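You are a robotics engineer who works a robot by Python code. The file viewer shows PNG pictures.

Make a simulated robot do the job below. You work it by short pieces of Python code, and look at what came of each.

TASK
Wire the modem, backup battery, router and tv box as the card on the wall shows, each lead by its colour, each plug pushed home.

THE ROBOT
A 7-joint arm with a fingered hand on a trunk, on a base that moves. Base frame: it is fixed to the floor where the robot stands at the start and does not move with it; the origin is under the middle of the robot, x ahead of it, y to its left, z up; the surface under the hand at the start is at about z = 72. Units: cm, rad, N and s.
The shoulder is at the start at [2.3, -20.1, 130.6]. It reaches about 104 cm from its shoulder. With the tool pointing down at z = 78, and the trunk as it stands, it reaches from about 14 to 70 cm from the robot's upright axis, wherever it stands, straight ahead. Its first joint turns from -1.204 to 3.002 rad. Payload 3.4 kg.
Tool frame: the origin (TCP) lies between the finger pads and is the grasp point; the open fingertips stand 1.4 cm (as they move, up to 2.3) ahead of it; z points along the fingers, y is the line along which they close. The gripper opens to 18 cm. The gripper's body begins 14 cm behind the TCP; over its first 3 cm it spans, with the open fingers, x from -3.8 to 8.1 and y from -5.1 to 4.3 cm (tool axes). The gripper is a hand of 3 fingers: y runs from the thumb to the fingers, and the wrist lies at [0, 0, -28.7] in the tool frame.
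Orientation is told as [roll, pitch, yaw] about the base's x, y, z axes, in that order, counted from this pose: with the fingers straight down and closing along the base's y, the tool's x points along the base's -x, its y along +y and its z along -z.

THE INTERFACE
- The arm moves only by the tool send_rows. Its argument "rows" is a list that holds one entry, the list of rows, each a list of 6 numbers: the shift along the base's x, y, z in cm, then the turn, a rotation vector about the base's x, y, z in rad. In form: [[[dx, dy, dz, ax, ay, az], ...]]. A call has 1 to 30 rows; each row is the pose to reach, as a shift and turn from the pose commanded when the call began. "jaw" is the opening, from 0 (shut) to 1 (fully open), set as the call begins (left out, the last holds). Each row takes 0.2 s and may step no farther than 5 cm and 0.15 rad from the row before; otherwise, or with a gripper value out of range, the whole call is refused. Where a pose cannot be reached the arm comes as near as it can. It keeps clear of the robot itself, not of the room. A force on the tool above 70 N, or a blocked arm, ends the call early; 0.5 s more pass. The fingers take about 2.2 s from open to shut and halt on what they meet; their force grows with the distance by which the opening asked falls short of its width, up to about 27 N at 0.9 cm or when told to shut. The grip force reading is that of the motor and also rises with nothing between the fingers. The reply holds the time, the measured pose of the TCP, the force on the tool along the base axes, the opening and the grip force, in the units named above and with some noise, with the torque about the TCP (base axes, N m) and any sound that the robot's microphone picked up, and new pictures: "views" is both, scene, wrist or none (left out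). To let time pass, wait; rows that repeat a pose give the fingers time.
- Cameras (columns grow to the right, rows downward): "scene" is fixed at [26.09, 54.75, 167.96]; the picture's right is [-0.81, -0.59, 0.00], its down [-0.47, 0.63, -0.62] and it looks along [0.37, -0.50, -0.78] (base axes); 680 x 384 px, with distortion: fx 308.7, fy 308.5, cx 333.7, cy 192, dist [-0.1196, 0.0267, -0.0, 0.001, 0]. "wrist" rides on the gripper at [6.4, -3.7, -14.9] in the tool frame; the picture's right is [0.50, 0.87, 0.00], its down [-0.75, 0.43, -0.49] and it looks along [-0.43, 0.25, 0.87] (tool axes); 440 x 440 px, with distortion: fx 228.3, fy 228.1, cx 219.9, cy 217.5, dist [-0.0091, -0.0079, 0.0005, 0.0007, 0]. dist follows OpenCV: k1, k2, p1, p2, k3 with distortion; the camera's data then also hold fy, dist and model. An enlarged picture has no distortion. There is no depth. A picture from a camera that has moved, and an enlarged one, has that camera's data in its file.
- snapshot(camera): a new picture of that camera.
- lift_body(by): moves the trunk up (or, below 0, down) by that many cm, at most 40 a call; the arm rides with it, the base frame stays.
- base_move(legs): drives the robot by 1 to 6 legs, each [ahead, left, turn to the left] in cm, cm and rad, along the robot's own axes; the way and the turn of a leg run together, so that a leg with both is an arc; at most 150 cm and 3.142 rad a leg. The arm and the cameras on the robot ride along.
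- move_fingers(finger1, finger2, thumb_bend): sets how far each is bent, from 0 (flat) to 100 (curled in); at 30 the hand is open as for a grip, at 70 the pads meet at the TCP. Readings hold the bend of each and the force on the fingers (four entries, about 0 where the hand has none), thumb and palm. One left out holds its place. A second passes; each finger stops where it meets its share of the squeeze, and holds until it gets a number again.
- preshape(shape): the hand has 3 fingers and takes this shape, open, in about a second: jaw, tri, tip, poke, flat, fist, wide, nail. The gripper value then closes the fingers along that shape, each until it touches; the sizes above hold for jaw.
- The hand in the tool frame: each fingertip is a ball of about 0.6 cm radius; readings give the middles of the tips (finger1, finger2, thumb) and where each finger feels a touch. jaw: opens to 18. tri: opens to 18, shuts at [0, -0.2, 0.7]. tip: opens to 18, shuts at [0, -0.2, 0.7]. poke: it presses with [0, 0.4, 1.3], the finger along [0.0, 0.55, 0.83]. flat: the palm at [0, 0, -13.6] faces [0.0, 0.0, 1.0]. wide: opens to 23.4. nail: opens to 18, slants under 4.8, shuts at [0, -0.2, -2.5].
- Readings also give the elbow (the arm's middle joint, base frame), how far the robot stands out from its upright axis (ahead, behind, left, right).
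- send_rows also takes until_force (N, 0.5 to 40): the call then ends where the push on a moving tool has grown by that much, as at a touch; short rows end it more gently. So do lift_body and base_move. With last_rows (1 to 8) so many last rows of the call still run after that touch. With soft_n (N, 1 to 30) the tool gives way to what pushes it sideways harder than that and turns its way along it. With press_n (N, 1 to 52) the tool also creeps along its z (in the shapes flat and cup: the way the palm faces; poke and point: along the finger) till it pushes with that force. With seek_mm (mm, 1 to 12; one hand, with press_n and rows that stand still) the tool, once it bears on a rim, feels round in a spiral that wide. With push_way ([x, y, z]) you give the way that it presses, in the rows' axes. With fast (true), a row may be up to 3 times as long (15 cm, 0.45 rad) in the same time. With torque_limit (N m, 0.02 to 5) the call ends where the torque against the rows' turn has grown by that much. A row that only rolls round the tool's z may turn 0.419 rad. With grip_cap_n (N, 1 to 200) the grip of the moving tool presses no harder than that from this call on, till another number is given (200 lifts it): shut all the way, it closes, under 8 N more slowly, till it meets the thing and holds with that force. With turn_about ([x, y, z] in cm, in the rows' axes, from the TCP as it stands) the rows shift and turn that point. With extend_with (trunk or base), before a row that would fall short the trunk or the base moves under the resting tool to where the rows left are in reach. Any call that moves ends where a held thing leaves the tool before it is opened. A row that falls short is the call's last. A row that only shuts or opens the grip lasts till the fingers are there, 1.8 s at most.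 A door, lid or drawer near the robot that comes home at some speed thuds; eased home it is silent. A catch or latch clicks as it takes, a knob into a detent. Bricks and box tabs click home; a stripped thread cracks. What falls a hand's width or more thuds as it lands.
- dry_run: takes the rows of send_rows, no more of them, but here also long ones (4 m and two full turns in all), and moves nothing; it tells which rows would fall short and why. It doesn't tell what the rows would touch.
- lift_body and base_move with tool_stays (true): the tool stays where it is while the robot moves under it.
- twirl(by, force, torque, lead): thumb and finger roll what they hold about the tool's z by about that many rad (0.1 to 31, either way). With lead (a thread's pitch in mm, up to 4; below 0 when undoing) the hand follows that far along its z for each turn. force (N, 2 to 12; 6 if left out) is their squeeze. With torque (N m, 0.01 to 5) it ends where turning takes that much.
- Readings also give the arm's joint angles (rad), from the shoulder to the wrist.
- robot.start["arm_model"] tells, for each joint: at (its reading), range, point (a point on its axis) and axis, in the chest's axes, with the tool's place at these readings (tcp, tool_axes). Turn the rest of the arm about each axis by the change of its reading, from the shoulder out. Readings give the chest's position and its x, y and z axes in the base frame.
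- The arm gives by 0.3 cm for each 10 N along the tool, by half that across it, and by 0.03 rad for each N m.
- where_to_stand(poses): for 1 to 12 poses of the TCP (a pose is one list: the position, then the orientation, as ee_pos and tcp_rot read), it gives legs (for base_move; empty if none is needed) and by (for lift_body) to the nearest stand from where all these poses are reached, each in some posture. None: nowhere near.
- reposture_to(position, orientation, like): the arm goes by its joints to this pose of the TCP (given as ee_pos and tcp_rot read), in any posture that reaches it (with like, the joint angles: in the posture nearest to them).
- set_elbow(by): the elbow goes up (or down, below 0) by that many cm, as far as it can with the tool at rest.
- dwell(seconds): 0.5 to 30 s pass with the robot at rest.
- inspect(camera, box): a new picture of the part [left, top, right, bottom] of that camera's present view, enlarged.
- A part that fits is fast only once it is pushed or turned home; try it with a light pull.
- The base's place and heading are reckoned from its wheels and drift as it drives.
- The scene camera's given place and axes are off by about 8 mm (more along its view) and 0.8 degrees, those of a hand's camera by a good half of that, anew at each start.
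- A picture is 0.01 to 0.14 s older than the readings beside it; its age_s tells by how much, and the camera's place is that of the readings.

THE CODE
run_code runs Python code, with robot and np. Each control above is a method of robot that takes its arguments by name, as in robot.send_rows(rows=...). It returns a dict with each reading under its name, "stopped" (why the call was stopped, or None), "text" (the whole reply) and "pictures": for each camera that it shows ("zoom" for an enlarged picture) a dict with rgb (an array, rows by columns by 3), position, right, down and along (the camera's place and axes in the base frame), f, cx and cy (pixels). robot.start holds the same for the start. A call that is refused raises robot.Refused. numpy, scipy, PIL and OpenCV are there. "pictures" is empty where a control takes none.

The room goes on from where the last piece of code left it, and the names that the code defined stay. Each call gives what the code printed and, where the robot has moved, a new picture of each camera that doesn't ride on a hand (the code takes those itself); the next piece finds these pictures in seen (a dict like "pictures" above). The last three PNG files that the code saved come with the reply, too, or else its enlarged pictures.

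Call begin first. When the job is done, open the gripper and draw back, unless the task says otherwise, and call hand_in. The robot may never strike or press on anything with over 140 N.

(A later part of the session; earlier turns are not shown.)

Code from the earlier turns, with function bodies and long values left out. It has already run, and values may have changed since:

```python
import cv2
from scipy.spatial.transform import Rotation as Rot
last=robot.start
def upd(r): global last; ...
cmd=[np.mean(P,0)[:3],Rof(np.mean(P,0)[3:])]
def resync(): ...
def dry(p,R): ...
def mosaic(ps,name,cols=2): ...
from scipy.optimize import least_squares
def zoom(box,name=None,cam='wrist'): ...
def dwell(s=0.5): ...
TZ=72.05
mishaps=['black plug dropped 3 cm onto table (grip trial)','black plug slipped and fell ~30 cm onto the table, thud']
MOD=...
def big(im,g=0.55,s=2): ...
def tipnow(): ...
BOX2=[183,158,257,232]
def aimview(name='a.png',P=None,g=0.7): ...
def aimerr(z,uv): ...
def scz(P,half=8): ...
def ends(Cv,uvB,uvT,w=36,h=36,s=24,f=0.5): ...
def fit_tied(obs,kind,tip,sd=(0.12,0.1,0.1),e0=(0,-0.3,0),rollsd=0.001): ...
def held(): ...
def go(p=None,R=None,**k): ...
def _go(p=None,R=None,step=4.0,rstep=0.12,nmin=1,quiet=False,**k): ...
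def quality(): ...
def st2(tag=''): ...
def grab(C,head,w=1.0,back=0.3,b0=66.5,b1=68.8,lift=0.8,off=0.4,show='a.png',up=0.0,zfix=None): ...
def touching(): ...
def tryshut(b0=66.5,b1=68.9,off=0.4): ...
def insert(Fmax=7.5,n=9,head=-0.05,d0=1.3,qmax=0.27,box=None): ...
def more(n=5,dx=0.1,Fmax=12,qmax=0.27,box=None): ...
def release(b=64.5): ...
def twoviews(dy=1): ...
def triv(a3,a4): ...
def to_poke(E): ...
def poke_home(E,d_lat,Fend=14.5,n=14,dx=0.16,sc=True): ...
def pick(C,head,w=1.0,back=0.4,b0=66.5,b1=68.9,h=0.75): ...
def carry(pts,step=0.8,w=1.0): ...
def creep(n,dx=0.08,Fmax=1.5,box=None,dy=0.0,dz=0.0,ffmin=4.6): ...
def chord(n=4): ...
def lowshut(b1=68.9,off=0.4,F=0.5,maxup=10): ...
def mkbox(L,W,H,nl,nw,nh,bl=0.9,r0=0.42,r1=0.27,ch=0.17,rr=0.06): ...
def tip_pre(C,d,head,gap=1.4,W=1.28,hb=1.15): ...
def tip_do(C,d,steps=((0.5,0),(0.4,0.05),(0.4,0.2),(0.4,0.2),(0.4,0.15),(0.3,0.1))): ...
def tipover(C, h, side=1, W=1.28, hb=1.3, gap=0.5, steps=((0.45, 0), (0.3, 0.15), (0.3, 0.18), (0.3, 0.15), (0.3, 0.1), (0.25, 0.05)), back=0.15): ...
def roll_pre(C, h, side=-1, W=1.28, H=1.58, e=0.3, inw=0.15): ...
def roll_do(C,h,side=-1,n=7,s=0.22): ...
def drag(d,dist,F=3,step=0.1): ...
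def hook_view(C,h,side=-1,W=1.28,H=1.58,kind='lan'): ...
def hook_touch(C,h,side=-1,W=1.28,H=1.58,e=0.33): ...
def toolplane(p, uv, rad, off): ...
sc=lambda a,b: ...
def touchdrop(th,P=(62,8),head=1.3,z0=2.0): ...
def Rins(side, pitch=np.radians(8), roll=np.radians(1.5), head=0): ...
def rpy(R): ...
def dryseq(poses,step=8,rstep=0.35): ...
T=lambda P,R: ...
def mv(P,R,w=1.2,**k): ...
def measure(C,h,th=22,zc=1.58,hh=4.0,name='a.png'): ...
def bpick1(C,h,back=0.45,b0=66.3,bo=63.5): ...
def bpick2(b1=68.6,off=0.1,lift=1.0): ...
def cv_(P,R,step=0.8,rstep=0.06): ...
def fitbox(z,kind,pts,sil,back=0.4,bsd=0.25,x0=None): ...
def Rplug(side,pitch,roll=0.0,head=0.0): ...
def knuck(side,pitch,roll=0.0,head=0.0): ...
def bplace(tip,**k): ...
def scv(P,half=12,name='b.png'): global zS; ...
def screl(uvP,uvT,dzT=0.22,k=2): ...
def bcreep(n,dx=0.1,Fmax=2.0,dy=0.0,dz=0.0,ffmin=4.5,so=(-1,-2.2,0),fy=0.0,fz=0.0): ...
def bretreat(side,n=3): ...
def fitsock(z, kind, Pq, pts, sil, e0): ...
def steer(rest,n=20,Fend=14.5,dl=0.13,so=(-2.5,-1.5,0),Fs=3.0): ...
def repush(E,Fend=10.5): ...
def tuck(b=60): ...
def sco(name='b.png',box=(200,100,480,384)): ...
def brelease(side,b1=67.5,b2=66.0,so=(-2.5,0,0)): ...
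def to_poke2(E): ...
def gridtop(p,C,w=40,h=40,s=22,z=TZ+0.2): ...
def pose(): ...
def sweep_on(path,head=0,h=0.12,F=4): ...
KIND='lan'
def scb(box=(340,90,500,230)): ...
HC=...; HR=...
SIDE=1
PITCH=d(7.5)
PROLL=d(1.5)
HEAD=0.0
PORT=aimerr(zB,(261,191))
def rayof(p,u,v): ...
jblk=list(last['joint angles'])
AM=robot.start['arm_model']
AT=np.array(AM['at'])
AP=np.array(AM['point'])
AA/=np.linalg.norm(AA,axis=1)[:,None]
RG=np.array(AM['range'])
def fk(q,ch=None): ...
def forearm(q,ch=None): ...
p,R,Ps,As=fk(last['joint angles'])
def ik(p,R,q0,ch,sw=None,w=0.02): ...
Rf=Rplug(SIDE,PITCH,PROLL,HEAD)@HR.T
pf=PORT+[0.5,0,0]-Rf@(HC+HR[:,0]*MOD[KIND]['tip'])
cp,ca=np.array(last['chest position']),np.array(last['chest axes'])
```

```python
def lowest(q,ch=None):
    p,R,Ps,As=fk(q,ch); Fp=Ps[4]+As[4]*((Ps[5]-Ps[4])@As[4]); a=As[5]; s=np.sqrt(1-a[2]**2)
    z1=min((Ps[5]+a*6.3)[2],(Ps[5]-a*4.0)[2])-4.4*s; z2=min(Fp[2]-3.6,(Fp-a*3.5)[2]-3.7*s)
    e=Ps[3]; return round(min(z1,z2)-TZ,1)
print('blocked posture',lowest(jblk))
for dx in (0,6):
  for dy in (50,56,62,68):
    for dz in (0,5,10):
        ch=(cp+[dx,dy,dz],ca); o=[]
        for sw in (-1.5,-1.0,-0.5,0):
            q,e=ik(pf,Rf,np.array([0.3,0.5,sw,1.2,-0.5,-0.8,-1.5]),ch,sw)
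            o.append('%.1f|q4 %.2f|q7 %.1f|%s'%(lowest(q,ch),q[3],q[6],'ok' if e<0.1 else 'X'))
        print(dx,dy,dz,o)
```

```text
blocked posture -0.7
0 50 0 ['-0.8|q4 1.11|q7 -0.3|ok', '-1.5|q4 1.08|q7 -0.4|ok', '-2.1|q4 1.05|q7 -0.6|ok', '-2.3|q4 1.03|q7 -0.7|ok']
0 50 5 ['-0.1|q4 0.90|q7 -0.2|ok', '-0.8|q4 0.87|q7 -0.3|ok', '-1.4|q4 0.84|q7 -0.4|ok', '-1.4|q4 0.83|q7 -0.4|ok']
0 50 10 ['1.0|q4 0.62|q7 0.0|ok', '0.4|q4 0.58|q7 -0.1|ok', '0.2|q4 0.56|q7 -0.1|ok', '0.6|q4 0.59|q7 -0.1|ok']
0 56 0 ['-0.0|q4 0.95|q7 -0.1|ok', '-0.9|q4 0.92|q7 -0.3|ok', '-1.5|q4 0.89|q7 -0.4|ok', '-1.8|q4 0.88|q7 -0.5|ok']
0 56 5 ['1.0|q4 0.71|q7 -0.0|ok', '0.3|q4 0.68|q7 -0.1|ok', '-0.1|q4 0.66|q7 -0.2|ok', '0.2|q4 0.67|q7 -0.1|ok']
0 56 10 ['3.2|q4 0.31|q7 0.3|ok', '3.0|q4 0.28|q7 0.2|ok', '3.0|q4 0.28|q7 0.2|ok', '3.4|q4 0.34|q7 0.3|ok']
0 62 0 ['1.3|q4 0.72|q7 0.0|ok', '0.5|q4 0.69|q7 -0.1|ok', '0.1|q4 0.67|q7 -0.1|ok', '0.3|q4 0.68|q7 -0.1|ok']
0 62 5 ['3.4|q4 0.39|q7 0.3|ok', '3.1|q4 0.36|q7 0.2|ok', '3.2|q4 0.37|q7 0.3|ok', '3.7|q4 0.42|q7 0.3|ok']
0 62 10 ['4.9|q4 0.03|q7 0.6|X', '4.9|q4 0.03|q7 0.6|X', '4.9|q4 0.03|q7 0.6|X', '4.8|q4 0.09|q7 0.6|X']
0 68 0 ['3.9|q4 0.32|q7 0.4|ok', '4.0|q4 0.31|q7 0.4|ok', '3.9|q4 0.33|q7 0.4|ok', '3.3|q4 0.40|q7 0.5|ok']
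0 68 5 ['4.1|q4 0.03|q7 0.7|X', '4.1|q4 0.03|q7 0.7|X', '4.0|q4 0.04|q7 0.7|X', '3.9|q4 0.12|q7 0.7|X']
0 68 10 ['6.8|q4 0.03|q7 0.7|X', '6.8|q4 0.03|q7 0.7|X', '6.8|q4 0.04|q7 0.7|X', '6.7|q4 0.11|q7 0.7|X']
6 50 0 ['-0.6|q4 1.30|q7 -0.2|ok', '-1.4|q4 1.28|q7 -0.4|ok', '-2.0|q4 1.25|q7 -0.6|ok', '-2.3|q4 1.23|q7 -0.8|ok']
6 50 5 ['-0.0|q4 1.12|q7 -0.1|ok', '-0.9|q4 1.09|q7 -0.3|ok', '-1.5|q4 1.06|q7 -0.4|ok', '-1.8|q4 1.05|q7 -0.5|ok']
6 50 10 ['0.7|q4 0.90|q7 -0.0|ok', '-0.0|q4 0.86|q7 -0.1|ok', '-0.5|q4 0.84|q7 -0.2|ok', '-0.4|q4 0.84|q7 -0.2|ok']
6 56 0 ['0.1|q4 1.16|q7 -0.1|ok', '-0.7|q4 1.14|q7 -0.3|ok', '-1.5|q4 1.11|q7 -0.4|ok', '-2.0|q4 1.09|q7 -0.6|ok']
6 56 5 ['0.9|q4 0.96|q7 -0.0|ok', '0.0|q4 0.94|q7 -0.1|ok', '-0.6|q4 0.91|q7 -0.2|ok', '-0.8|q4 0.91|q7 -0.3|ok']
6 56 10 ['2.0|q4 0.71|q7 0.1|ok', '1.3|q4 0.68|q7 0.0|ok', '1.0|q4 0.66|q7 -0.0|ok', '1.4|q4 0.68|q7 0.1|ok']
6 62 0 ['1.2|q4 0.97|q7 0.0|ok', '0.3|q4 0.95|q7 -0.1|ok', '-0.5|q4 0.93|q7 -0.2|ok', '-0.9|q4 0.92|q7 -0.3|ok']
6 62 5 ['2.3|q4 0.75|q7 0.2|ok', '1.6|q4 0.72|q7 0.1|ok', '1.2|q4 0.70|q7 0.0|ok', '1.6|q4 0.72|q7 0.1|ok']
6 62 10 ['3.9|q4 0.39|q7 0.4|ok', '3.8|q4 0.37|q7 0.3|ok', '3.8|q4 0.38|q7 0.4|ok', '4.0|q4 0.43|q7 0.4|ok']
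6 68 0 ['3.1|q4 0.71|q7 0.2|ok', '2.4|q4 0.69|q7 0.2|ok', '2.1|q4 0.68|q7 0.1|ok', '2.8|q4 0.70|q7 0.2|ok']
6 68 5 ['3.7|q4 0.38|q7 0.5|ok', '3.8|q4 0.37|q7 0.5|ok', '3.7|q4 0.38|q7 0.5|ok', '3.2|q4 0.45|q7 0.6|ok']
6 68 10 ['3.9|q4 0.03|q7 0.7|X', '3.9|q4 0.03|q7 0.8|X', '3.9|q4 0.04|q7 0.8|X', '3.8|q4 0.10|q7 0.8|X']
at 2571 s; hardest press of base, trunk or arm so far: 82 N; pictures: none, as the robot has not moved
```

```python
for dy,dz in [(52,12),(56,9),(60,5),(63,2),(66,0),(68,-3),(70,-5),(72,-8),(75,-12)]:
    o=[]
    for bx in (0,-3):
        ch=(cp+[0,dy,dz],ca)
        for sw in (-1.5,-0.7,0):
            q,e=ik(pf+[bx,0,0],Rf,np.array([0.3,0.5,sw,1.2,-0.5,-0.8,-1.5]),ch,sw)
            o.append('%.1f|q4 %.2f|%s'%(lowest(q,ch),q[3],'ok' if e<0.1 else 'X'))
    print(dy,dz,o)
print('flipped')
for dy,dz in [(0,0),(15,0),(15,-8),(30,0)]:
    o=[]; ch=(cp+[0,dy,dz],ca)
    for sw in (-1.5,-1,-0.5,0):
        q,e=ik(pf,Rf,np.array([0.3,0.3,sw,1.2,2.0,1.3,2.2]),ch,sw); o.append('%.1f|q5 %.1f q6 %.1f q7 %.1f|%s'%(lowest(q,ch),q[4],q[5],q[6],'ok' if e<0.1 else 'X'))
    print(dy,dz,o)
print('right side')
Rr=Rplug(-1,PITCH,PROLL,HEAD)@HR.T; pr=PORT+[0.5,0,0]-Rr@(HC+HR[:,0]*MOD[KIND]['tip'])
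for dy,dz in [(0,0),(15,0),(28,0),(38,0)]:
    o=[]; ch=(cp+[0,dy,dz],ca)
    for sw in (-1.5,-1,-0.5,0):
        q,e=ik(pr,Rr,np.array([0.3,0.5,sw,1.2,1.5,-0.6,0.5]),ch,sw); o.append('%.1f|q5 %.1f q6 %.1f q7 %.1f|%s'%(lowest(q,ch),q[4],q[5],q[6],'ok' if e<0.1 else 'X'))
    print(dy,dz,o)
```

```text
52 12 ['2.5|q4 0.34|ok', '2.3|q4 0.30|ok', '2.6|q4 0.36|ok', '1.8|q4 0.57|ok', '1.1|q4 0.53|ok', '1.6|q4 0.56|ok']
56 9 ['2.5|q4 0.42|ok', '2.1|q4 0.38|ok', '2.6|q4 0.43|ok', '1.9|q4 0.62|ok', '1.1|q4 0.58|ok', '1.6|q4 0.61|ok']
60 5 ['2.3|q4 0.52|ok', '1.7|q4 0.48|ok', '2.3|q4 0.52|ok', '1.9|q4 0.70|ok', '0.9|q4 0.65|ok', '1.3|q4 0.67|ok']
63 2 ['2.4|q4 0.55|ok', '1.7|q4 0.52|ok', '2.4|q4 0.55|ok', '2.0|q4 0.72|ok', '0.9|q4 0.68|ok', '1.2|q4 0.69|ok']
66 0 ['3.2|q4 0.49|ok', '2.6|q4 0.46|ok', '3.6|q4 0.52|ok', '2.5|q4 0.67|ok', '1.5|q4 0.64|ok', '2.1|q4 0.66|ok']
68 -3 ['3.0|q4 0.54|ok', '2.3|q4 0.51|ok', '3.4|q4 0.56|ok', '2.5|q4 0.71|ok', '1.3|q4 0.68|ok', '1.8|q4 0.69|ok']
70 -5 ['3.5|q4 0.52|ok', '2.9|q4 0.49|ok', '3.9|q4 0.55|ok', '2.8|q4 0.69|ok', '1.7|q4 0.66|ok', '2.4|q4 0.68|ok']
72 -8 ['3.6|q4 0.53|ok', '3.1|q4 0.51|ok', '3.8|q4 0.58|ok', '2.9|q4 0.70|ok', '1.7|q4 0.67|ok', '2.5|q4 0.69|ok']
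75 -12 ['4.0|q4 0.48|ok', '4.0|q4 0.48|ok', '1.6|q4 0.63|ok', '3.6|q4 0.66|ok', '2.5|q4 0.64|ok', '4.0|q4 0.69|ok']
flipped
0 0 ['1.1|q5 2.7 q6 1.8 q7 2.3|ok', '1.6|q5 2.2 q6 1.6 q7 2.0|ok', '1.3|q5 1.8 q6 1.2 q7 1.8|ok', '1.2|q5 1.4 q6 0.9 q7 1.8|X']
15 0 ['1.0|q5 2.7 q6 1.7 q7 2.3|ok', '1.6|q5 2.4 q6 1.5 q7 2.0|ok', '1.3|q5 2.1 q6 1.2 q7 1.8|ok', '0.9|q5 1.8 q6 0.7 q7 1.6|ok']
15 -8 ['1.2|q5 2.8 q6 1.8 q7 2.2|ok', '1.6|q5 2.5 q6 1.6 q7 1.9|ok', '0.9|q5 2.2 q6 1.3 q7 1.6|ok', '0.8|q5 2.0 q6 0.8 q7 1.3|ok']
30 0 ['0.9|q5 2.7 q6 1.5 q7 2.4|ok', '1.3|q5 2.5 q6 1.4 q7 2.2|ok', '1.6|q5 2.3 q6 1.1 q7 1.9|ok', '0.9|q5 2.1 q6 0.8 q7 1.6|ok']
right side
0 0 ['2.0|q5 1.4 q6 0.4 q7 0.2|ok', '3.6|q5 0.7 q6 0.3 q7 0.6|ok', '1.3|q5 2.1 q6 -0.3 q7 -0.9|ok', '0.8|q5 1.5 q6 -0.7 q7 -0.7|ok']
15 0 ['1.8|q5 0.8 q6 0.7 q7 0.8|ok', '2.1|q5 2.9 q6 -0.6 q7 -1.4|X', '1.0|q5 2.7 q6 -0.6 q7 -1.3|ok', '1.4|q5 2.0 q6 -0.8 q7 -0.9|ok']
28 0 ['-0.8|q5 0.6 q6 1.0 q7 1.2|ok', '1.0|q5 2.9 q6 -1.1 q7 -1.4|X', '0.9|q5 2.7 q6 -1.0 q7 -1.3|ok', '1.4|q5 2.2 q6 -1.1 q7 -1.1|ok']
38 0 ['4.9|q5 2.9 q6 -1.4 q7 -1.4|X', '3.0|q5 2.9 q6 -1.4 q7 -1.5|X', '2.5|q5 2.5 q6 -1.3 q7 -1.4|X', '2.4|q5 2.1 q6 -1.4 q7 -1.3|X']
at 2571 s; hardest press of base, trunk or arm so far: 82 N; pictures: none, as the robot has not moved
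```

```python
for leg in (22,22,22):
    r=upd(robot.base_move(legs=[[0,leg,0]],tool_stays=True)); dwell(); resync()
    print(r['stopped'],last['robot x, y, heading'],last['ee_pos'],last['elbow'],last['joint angles'],'low',lowest(last['joint angles']),last['finger forces'][0],last['chest position'])
    if r['stopped'] or not held(): break
```

```text
None [-0.23, 24.64, 0.006] [62.1, -9.27, 84.11] [10.8, -12.8, 86.75] [0.206, 0.51, -0.723, 1.719, -0.986, -1.365, -1.07] low 5.4 7.4 [1.62, 23.7, 120.98]
None [-0.32, 46.22, -0.002] [62.04, -9.07, 84.09] [6.4, -2.23, 95.28] [0.065, 0.885, -0.501, 1.641, -0.819, -1.049, -0.819] low 5.3 7.2 [1.59, 45.92, 120.99]
None [-0.49, 68.7, 0.002] [61.93, -9.03, 84.13] [6.52, 15.47, 101.52] [0.08, 1.061, -0.374, 1.152, -1.005, -0.565, -0.361] low 6.2 7.2 [1.42, 67.84, 120.98]
at 2587 s; hardest press of base, trunk or arm so far: 82 N; pictures: scene
```

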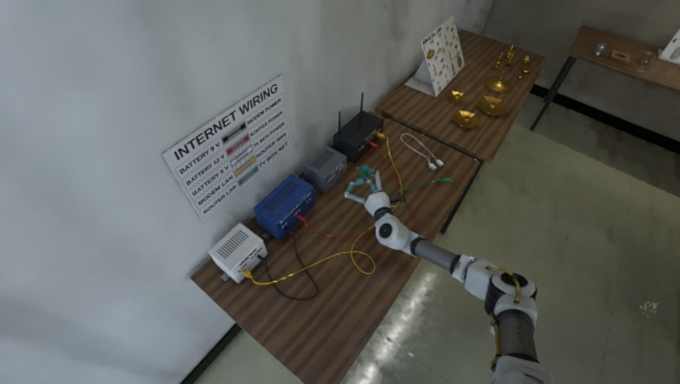

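```python
def predlow(p,R):
    q0=np.array(last['joint angles']); ch=(np.array(last['chest position']),np.array(last['chest axes']))
    off=fk(q0,ch)[0]-np.array(last['ee_pos']); q,e=ik(np.asarray(p)+off,R,q0,ch); return lowest(q,ch),round(q[3],2),round(e,2)
def bplace2(tip,minlow=0.8,**k):
    R=Rplug(SIDE,PITCH,PROLL,HEAD)@HR.T; t=HC+HR[:,0]*MOD[KIND]['tip']; p=np.asarray(tip,float)-R@t
    pl=predlow(p,R); tx=dry(p,R)
    if pl[0]<minlow or not tx.startswith('every'): print('NOT MOVED',pl,tx[:200]); return False
    r=bplace(tip,**k); dwell(); print('pred',pl,'now',lowest(last['joint angles']),last['joint angles'],'tip-port',tipnow()-PORT,last['mean force'],last['chest position'])
    return not r['stopped']
bplace2(PORT+[-4.5,0,4.5]) and bplace2(PORT+[-3.2,0,2.2])
zA=aimview('a.png')
```

```text
pred (np.float64(4.1), np.float64(0.94), np.float64(0.0)) now 4.0 [0.255, 0.963, -0.438, 0.934, -1.178, -0.499, -0.284] tip-port [-4.5  0.   4.5] [-0.04, 0.3, -0.05] [1.45, 67.85, 120.97]
pred (np.float64(2.7), np.float64(0.81), np.float64(0.0)) now 2.5 [0.34, 0.916, -0.49, 0.806, -1.312, -0.48, -0.162] tip-port [-3.2  0.   2.2] [-0.02, 0.15, 0.02] [1.46, 67.85, 120.97]
at 2593 s; hardest press of base, trunk or arm so far: 82 N; pictures: scene, a.png
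```

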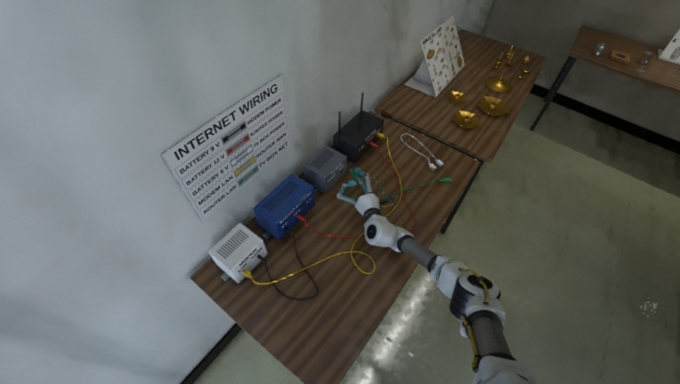

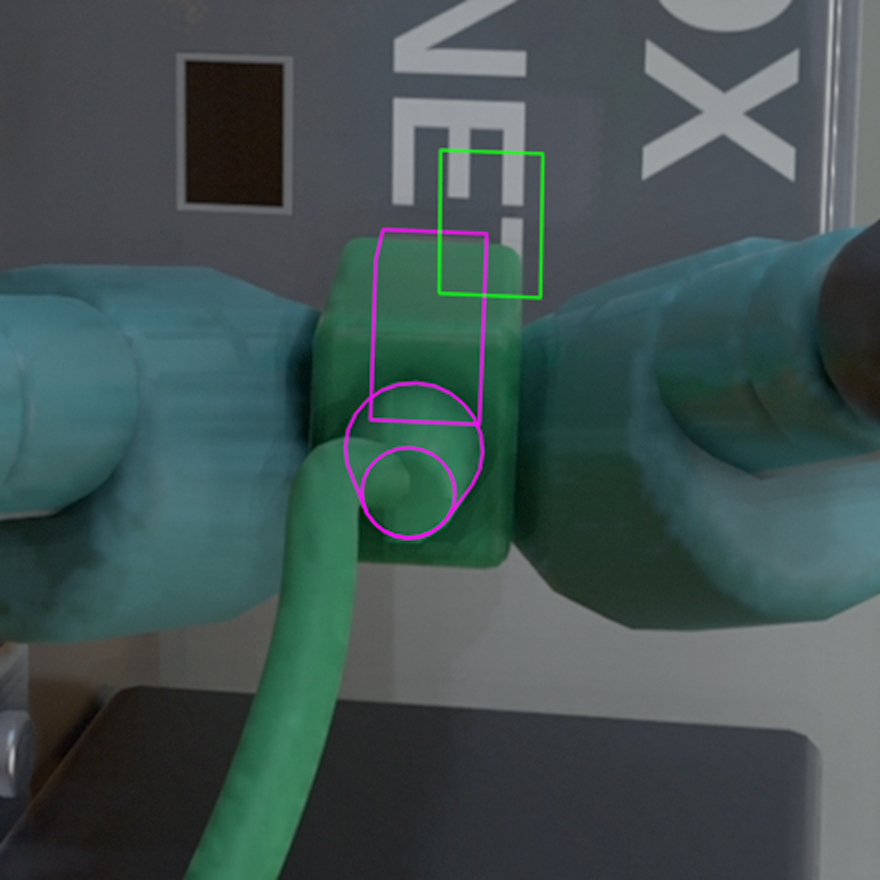

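```python
chord(2); zB=zoom(BOX2)
HC,HR=fitbox(zB,KIND,[((-1.4,0,0),(412,447)),((-2.32,0,0),(406,488))],[('body',(400,238)),('body',(490,242)),('body',(520,280)),('body',(516,450)),('body',(512,540)),('body',(480,568)),('body',(400,564)),('body',(312,400)),('body',(329,285))],back=0.35,bsd=0.06)
print(knuck(SIDE,PITCH,PROLL))
PORT=aimerr(zB,(235,133))
bplace2(PORT+[-2,0,1.0],step=0.4) and bplace2(PORT+[-1.4,0,0.2],step=0.3)
zA=aimview('a.png'); scv(PORT+[-1,-2.0,0],7)
```

```text
chord 1.21 skew 0.03 touch z 0.70 0.71 ff 7.2 7.1
in hand: offset [ 0.42 -0.07  0.13] roll,pitch,yaw [0.043, 0.02, -0.035] res [-0.2, 0.7, -0.2, 1.0, -0.2, -0.1, -0.9, -0.5, -0.3, -1.1, -1.0, -0.8, -1.3, -1.1, -0.4, -0.3] sd [0.055, 0.013, 0.016, 0.017, 0.006, 0.01]
0.7
port [ 72.3  -10.32  76.49] minus tip [ 3.22  0.78 -2.29]
pred (np.float64(2.2), np.float64(0.72), np.float64(0.0)) now 2.2 [0.407, 0.895, -0.55, 0.723, -1.421, -0.463, -0.052] tip-port [-2.  0.  1.] [0.21, -0.53, 0.22] [1.34, 67.93, 120.94]
pred (np.float64(2.0), np.float64(0.66), np.float64(0.0)) now 1.8 [0.45, 0.876, -0.585, 0.661, -1.477, -0.461, 0.01] tip-port [-1.4  0.   0.2] [-0.17, -0.03, -0.21] [1.34, 67.93, 120.94]
at 2597 s; hardest press of base, trunk or arm so far: 82 N; pictures: scene, a.png, b.png
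```

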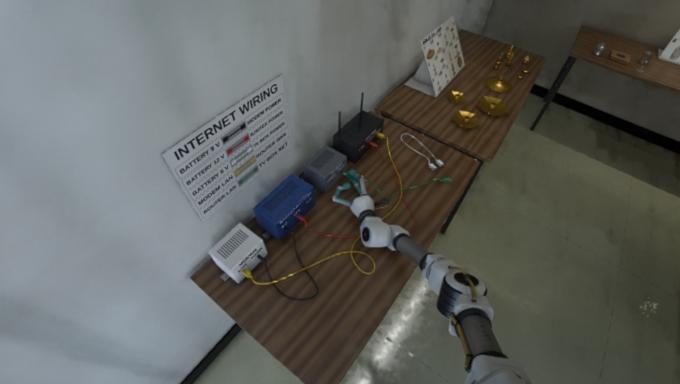

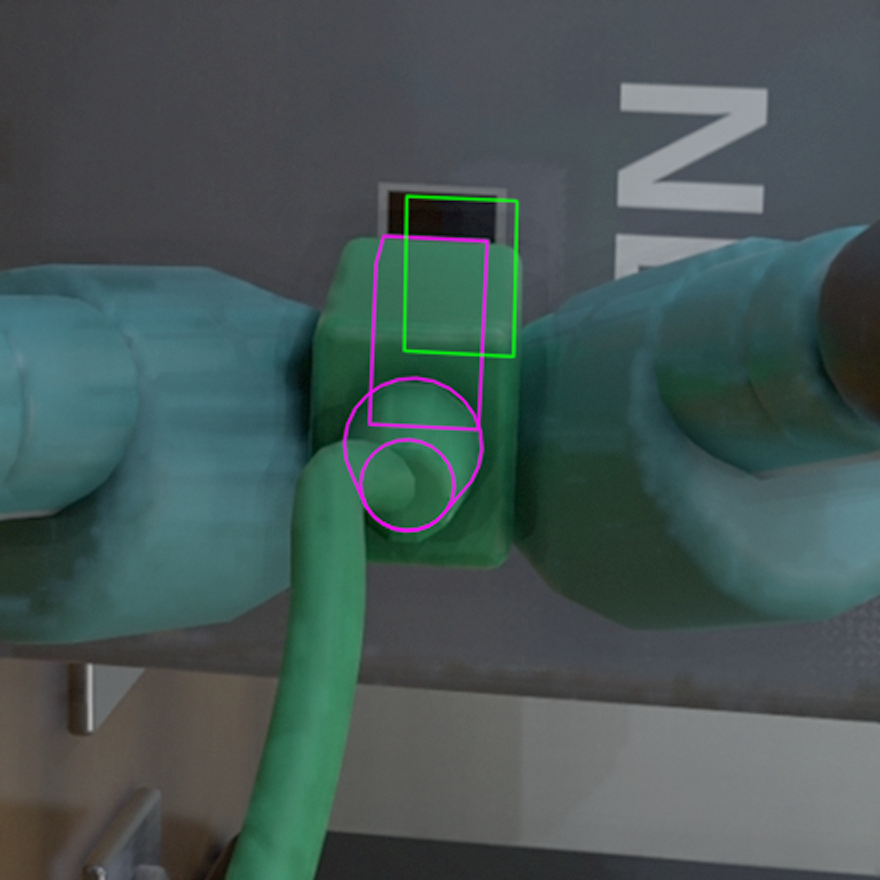

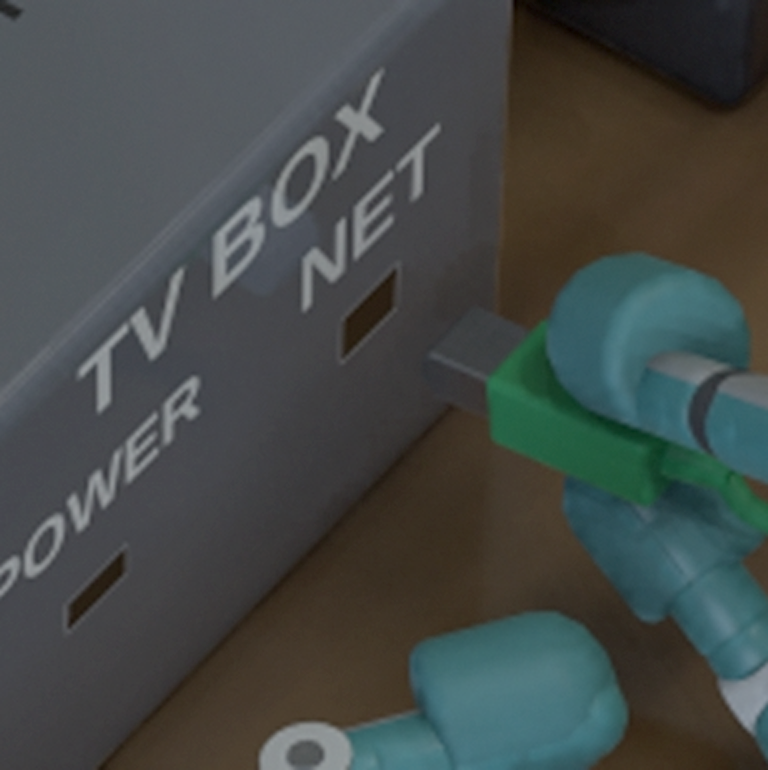

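```python
e=screl((370,313),(452,331),dzT=0.5)
PORT[0]=0.5*(PORT[0]+tipnow()[0]+e[0]); PORT=aimerr(zA,(441,270))
bplace2(PORT+[-0.5,0,0.03],step=0.25)
zA=aimview('a.png'); scv(PORT+[-1,-2.0,0],7)
```

```text
scene: port [ 72.5  -13.58  76.68] port minus tip [ 1.41  0.04 -0.5 ]
port [ 72.31 -10.28  76.54] minus tip [ 1.41  0.04 -0.16]
pred (np.float64(2.1), np.float64(0.61), np.float64(0.0)) now 2.0 [0.496, 0.859, -0.613, 0.607, -1.518, -0.452, 0.052] tip-port [-0.5   0.    0.03] [-0.05, 0.01, -0.13] [1.35, 67.93, 120.94]
at 2599 s; hardest press of base, trunk or arm so far: 82 N; pictures: scene, a.png, b.png
```

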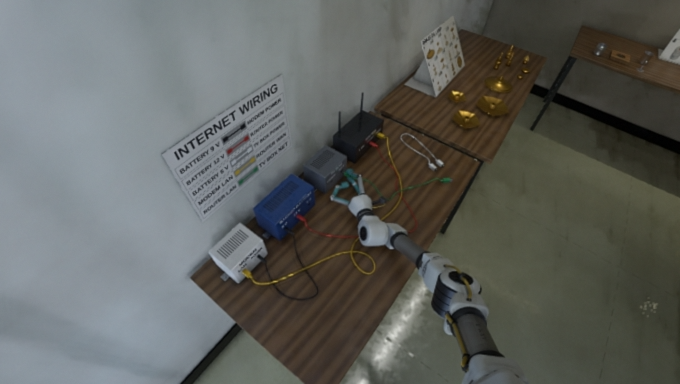

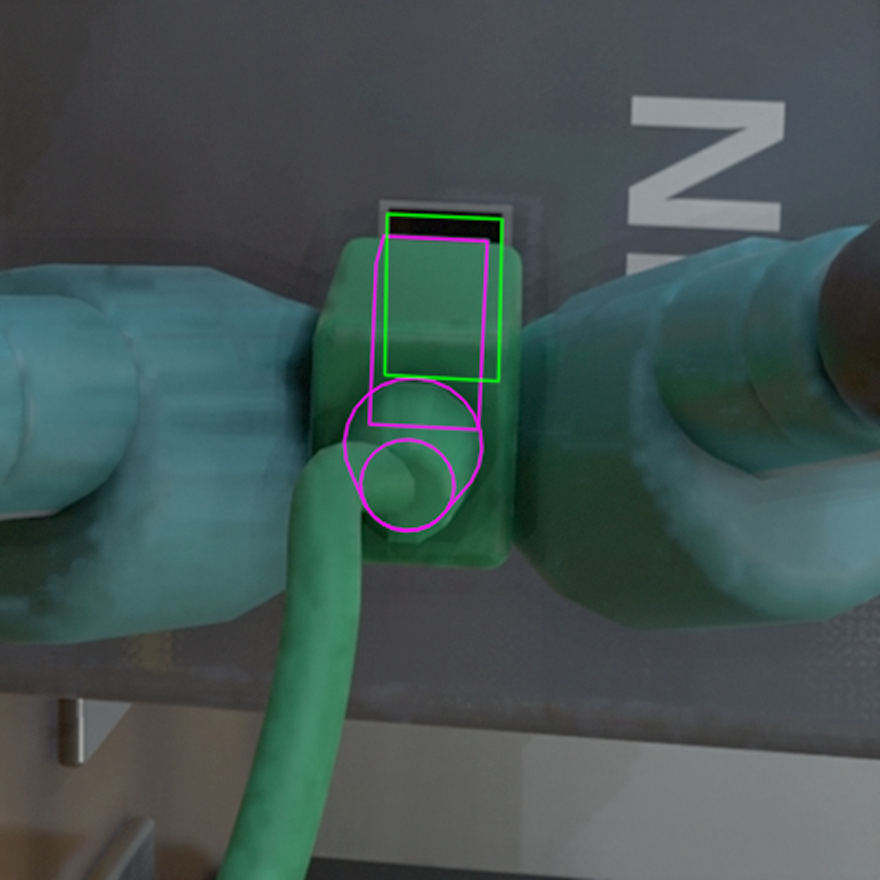

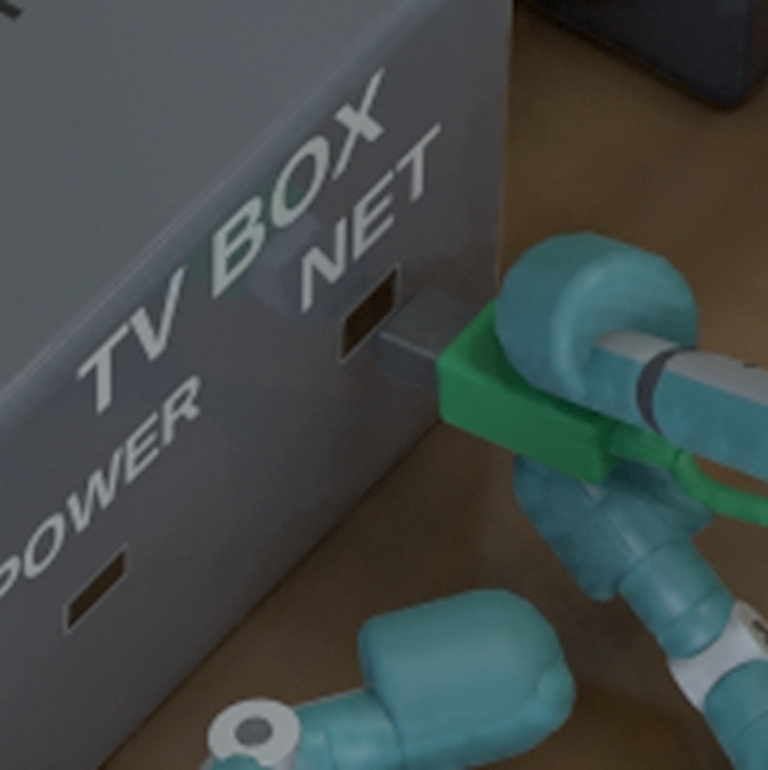

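```python
bcreep(10,dx=0.1,Fmax=4.0,so=(-1,-2.0,0)); print(lowest(last['joint angles']),last['joint angles'])
```

```text
cmd [68.59 -9.57 76.97] ee [68.57, -9.56, 76.83] F [-0.16, -0.61, 0.16] ff 7.2 7.2 heard None touch [[0.77, 0.34, 0.69], [0.29, -0.8, 0.65]]
   depth -0.40
cmd [68.69 -9.57 76.97] ee [68.71, -9.6, 76.9] F [0.63, 0.07, 0.15] ff 7.1 7.1 heard None touch [[0.8, 0.36, 0.64], [0.17, -0.81, 0.69]]
   depth -0.30
cmd [68.79 -9.57 76.97] ee [68.73, -9.6, 76.87] F [0.22, 0.02, -0.19] ff 7.2 7.1 heard None touch [[0.79, 0.22, 0.67], [0.2, -0.77, 0.69]]
   depth -0.20
cmd [68.89 -9.57 76.97] ee [68.75, -9.48, 76.95] F [0.14, 0.11, -0.11] ff 7.3 7.1 heard None touch [[0.81, 0.28, 0.68], [0.19, -0.72, 0.76]]
   depth -0.10
cmd [68.99 -9.57 76.97] ee [69.03, -9.44, 76.93] F [-0.04, -0.22, -0.06] ff 7.2 7.2 heard None touch [[0.84, 0.31, 0.71], [0.24, -0.78, 0.69]]
   depth 0.00
cmd [69.09 -9.57 76.97] ee [69.03, -9.43, 76.93] F [-0.3, 0.14, -0.16] ff 7.2 7.2 heard None touch [[0.8, 0.27, 0.74], [0.22, -0.74, 0.68]]
   depth 0.10
cmd [69.19 -9.57 76.97] ee [69.12, -9.51, 76.81] F [-0.77, 0.13, 0.41] ff 7.2 7.3 heard None touch [[0.75, 0.3, 0.72], [0.2, -0.8, 0.68]]
   depth 0.20
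cmd [69.29 -9.57 76.97] ee [69.12, -9.65, 76.98] F [-2.85, -0.16, 0.14] ff 7.7 7.4 heard None touch [[0.78, 0.23, 0.68], [0.24, -0.82, 0.74]]
   depth 0.30
cmd [69.39 -9.57 76.97] ee [69.28, -9.61, 76.96] F [-3.19, 0.08, 0.3] ff 7.8 7.6 heard None touch [[0.86, 0.31, 0.71], [0.17, -0.79, 0.73]]
   depth 0.40
cmd [69.49 -9.57 76.97] ee [69.31, -9.59, 76.94] F [-2.4, 0.2, 0.12] ff 7.9 7.4 heard None touch [[0.83, 0.24, 0.74], [0.2, -0.75, 0.69]]
   depth 0.50
2.4 [0.545, 0.841, -0.641, 0.553, -1.559, -0.445, 0.093]
at 2613 s; hardest press of base, trunk or arm so far: 82 N; pictures: scene, a.png
```

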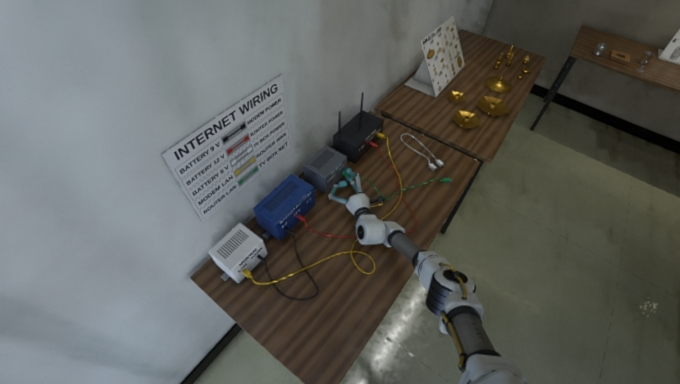

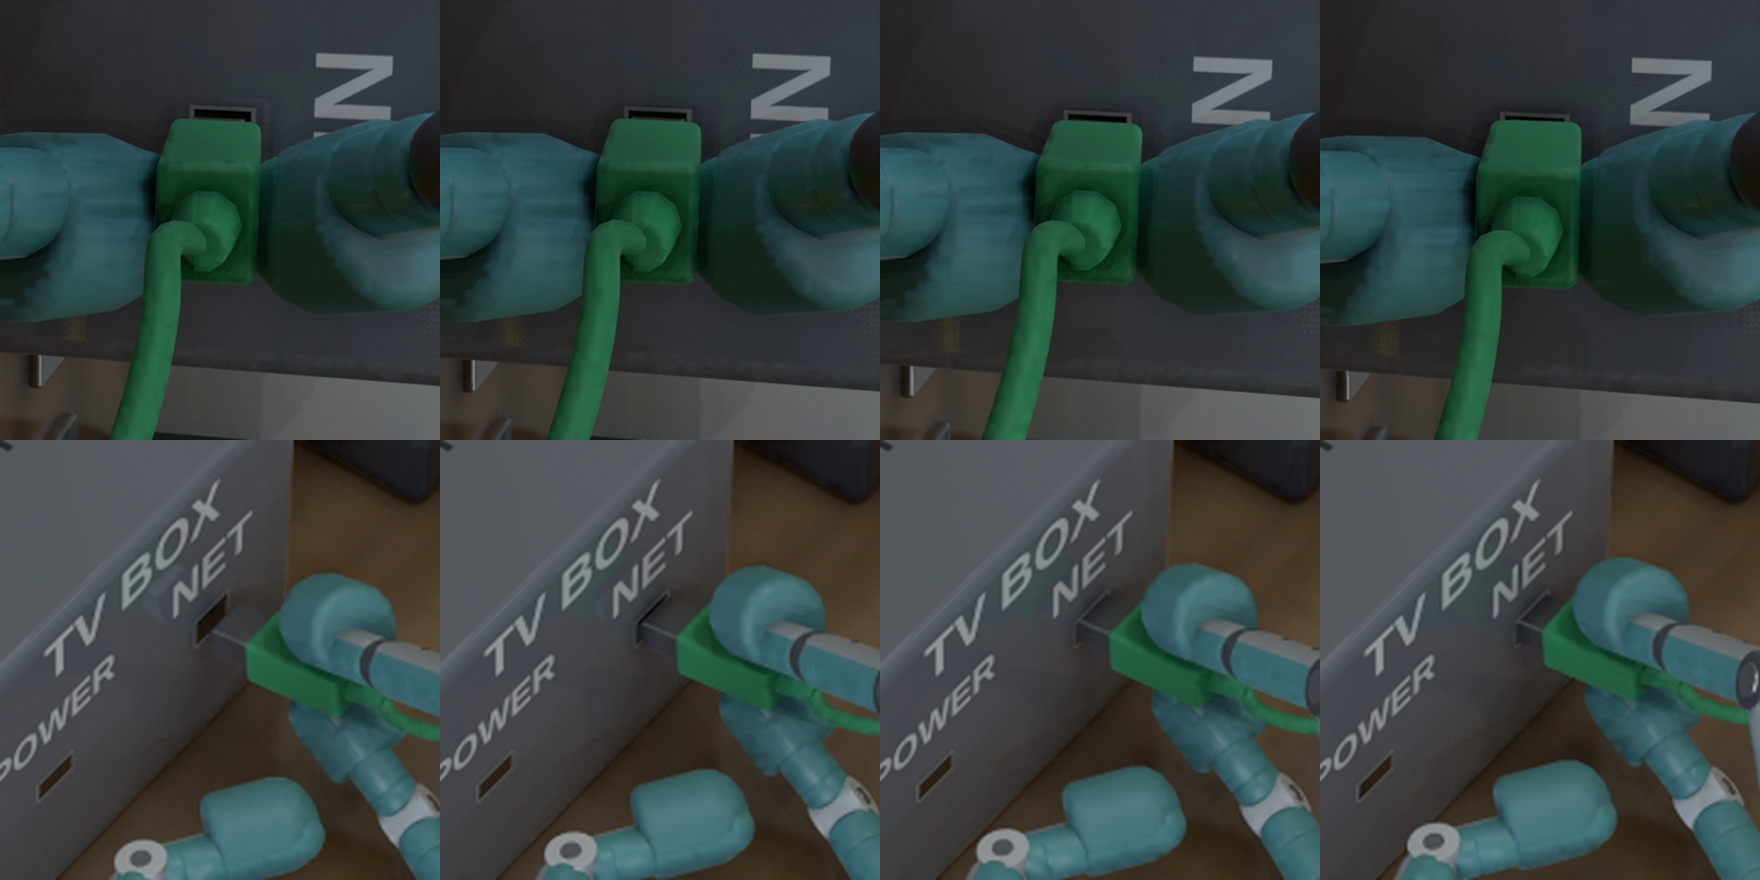

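```python
bcreep(9,dx=0.1,Fmax=6.3,so=(-1,-2.0,0),dz=-0.02); print(lowest(last['joint angles']),last['joint angles'])
```

```text
cmd [69.59 -9.57 76.95] ee [69.42, -9.52, 76.88] F [-2.0, -0.28, -0.08] ff 8.1 7.2 heard None touch [[0.75, 0.26, 0.7], [0.23, -0.75, 0.71]]
   depth 0.60
cmd [69.69 -9.57 76.93] ee [69.58, -9.52, 76.84] F [-2.22, 0.01, 0.02] ff 2.1 1.7 heard None touch [[0.9, 0.44, 0.88], [0.16, -0.71, 0.77]]
   depth 0.70
2.4 [0.559, 0.836, -0.653, 0.534, -1.574, -0.443, 0.11]
at 2616 s; hardest press of base, trunk or arm so far: 82 N; pictures: scene, a.png
```

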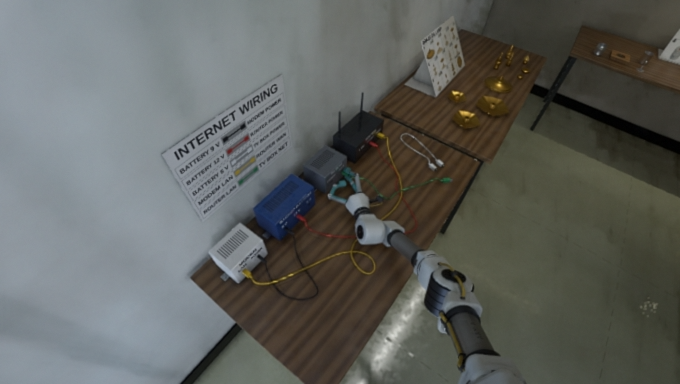

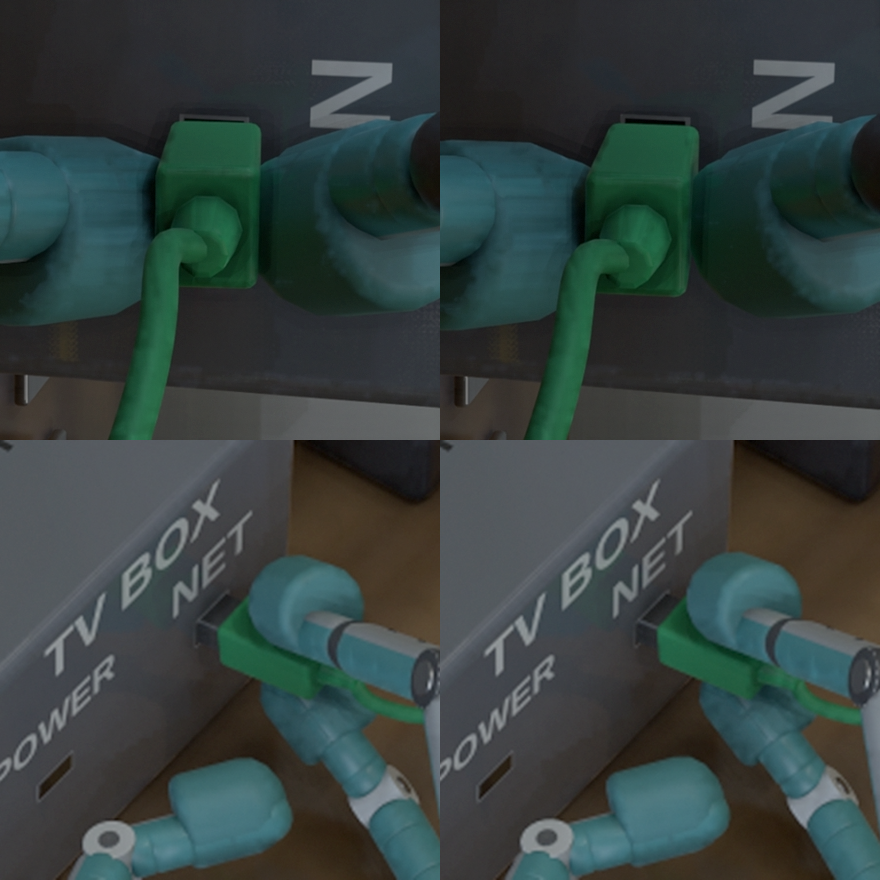

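```python
for i in range(3):
    dwell(); print(last['finger forces'],last['mean force'],last.get('touch'),last['bend'])
mosaic([big(zoom(BOX2)['rgb'],0.7),cv2.resize(scv(PORT+[-1,-2,0],6,None),(880,880))],'a.png')
```

```text
[5.0, 0.1, 0.0, 0.0, 4.4, 0.0] [-2.4, 0.41, -0.38] [[0.82, 0.41, 0.73], None, [0.21, -0.68, 0.83]] [67.0, 74.0, 69.0]
[5.0, 0.0, 0.1, 0.0, 4.6, 0.0] [-1.69, -0.06, -0.44] [[0.91, 0.41, 0.77], None, [0.17, -0.72, 0.91]] [67.0, 74.0, 69.0]
[5.0, 0.0, 0.0, 0.0, 4.4, 0.1] [-1.94, 0.3, -0.24] [[0.88, 0.4, 0.68], None, [0.22, -0.73, 0.93]] [67.0, 74.0, 69.0]
at 2617 s; hardest press of base, trunk or arm so far: 82 N; pictures: scene, a.png
```

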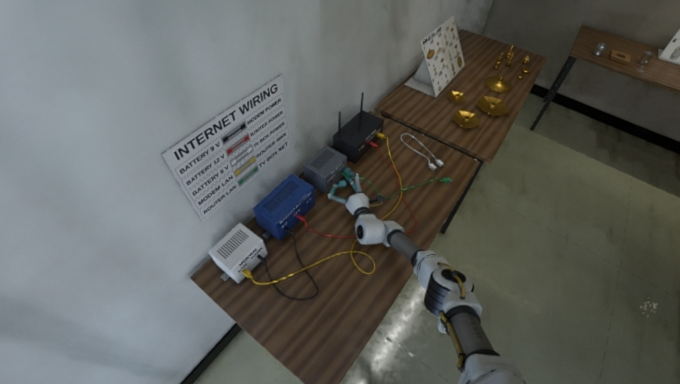

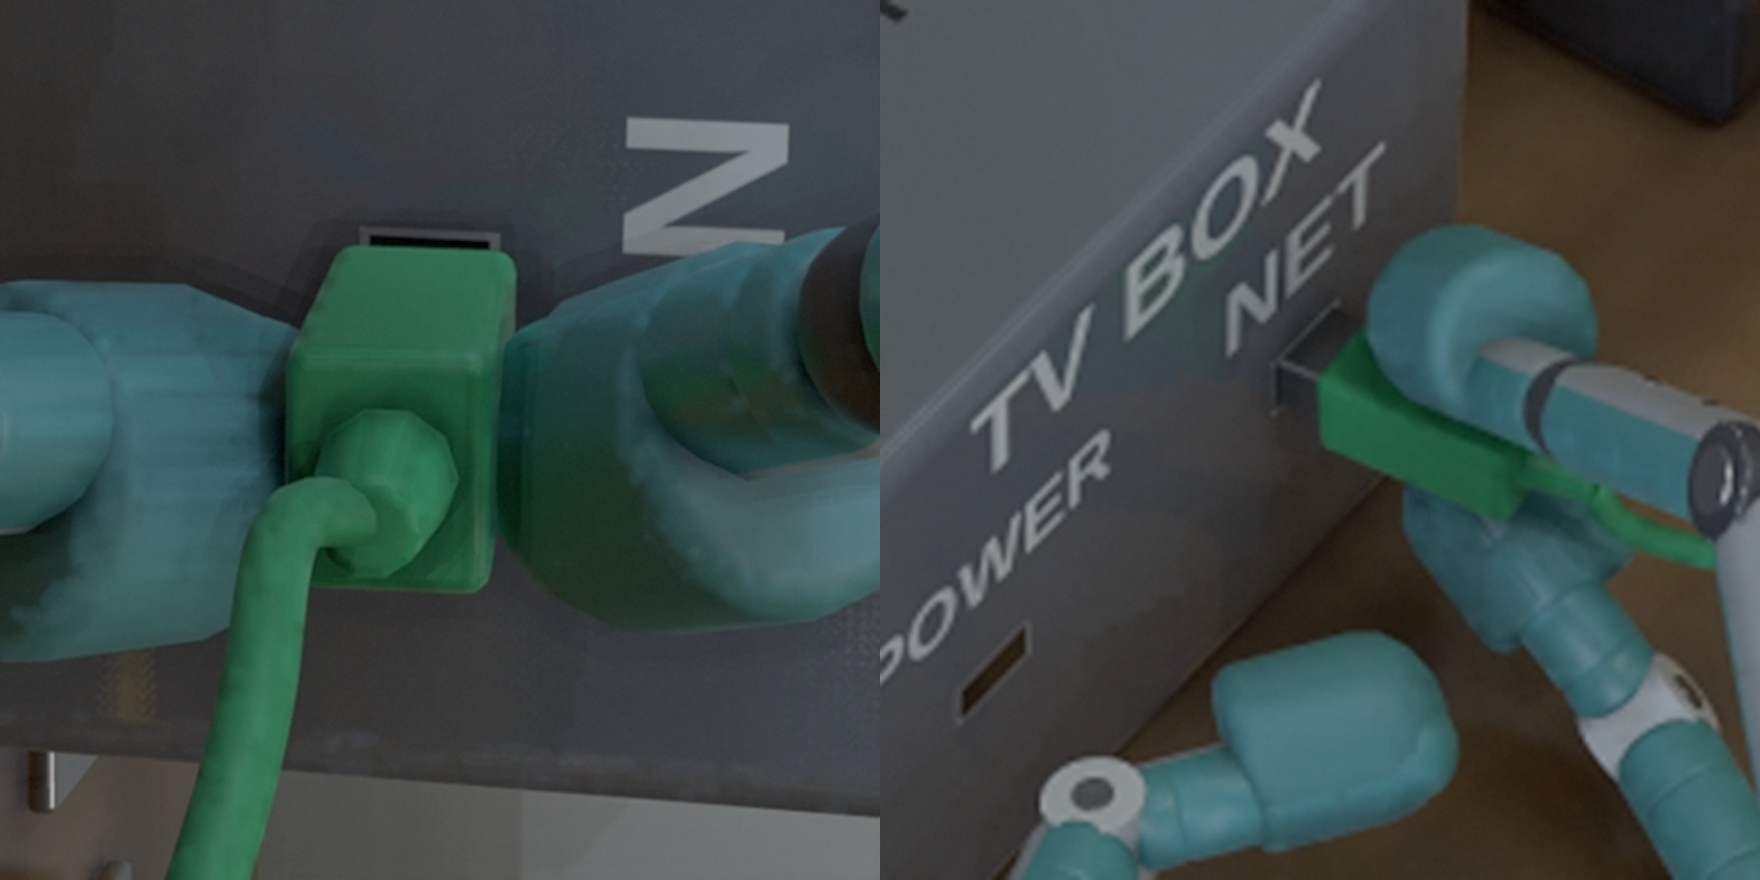

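```python
bcreep(6,dx=0.1,Fmax=4.6,so=(-1,-2.0,0),dz=0.0,ffmin=3.0)
```

```text
cmd [69.79 -9.57 76.93] ee [69.7, -9.63, 76.78] F [-1.96, -0.06, -0.88] ff 3.4 1.7 heard None touch [[0.9, 0.25, 0.82], [0.2, -0.84, 0.6]]
   depth 0.80
at 2619 s; hardest press of base, trunk or arm so far: 82 N; pictures: scene, a.png
```

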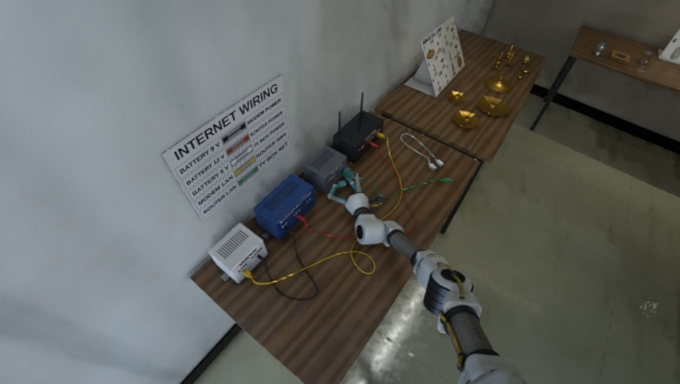

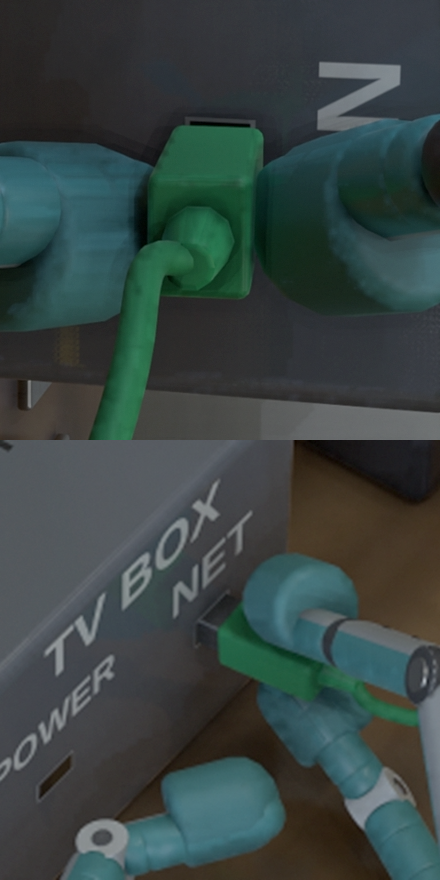

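```python
for i in range(3):
    dwell(); print(last['finger forces'],last['mean force'],last.get('touch'),last['bend'],last['fingertips'][0],last['fingertips'][2])
zC=zoom(BOX2); print({k:(v if np.isscalar(v) else np.ptp(v,axis=0).round(2).tolist()) for k,v in MOD['lan'].items()})
mosaic([big(zC['rgb'],0.7),cv2.resize(scv(PORT+[-1,-2,0],6,None),(880,880))],'a.png')
```

```text
[5.6, 0.0, 0.0, 0.0, 4.7, 0.0] [-2.33, 0.21, -1.5] [[0.88, 0.4, 0.83], None, [0.23, -0.71, 0.81]] [67.0, 74.0, 68.0] [1.06, 0.74, 0.76] [-0.04, -1.1, 0.85]
[5.1, 0.0, 0.1, 0.1, 3.2, 0.1] [-0.67, -0.1, -1.11] [[0.87, 0.32, 0.58], None, [0.21, -0.77, 0.73]] [67.0, 74.0, 67.0] [1.19, 0.71, 0.69] [0.03, -1.17, 0.71]
[6.0, 0.1, 0.0, 0.1, 3.7, 0.1] [0.13, -0.69, -2.27] [[0.97, 0.42, 0.71], None, [0.23, -0.84, 0.71]] [67.0, 74.0, 67.0] [1.05, 0.57, 0.65] [0.03, -1.17, 0.71]
{'body': [2.8, 1.58, 1.28], 'nose': [1.3, 1.17, 0.78], 'boot': [0.92, 0.84, 0.84], 'end': [0.0, 0.54, 0.54], 'tip': 2.7, 'front': 1.4, 'dims': 2.02, 'hole': [0.0, 1.28, 0.9]}
at 2620 s; hardest press of base, trunk or arm so far: 82 N; pictures: scene, a.png
```

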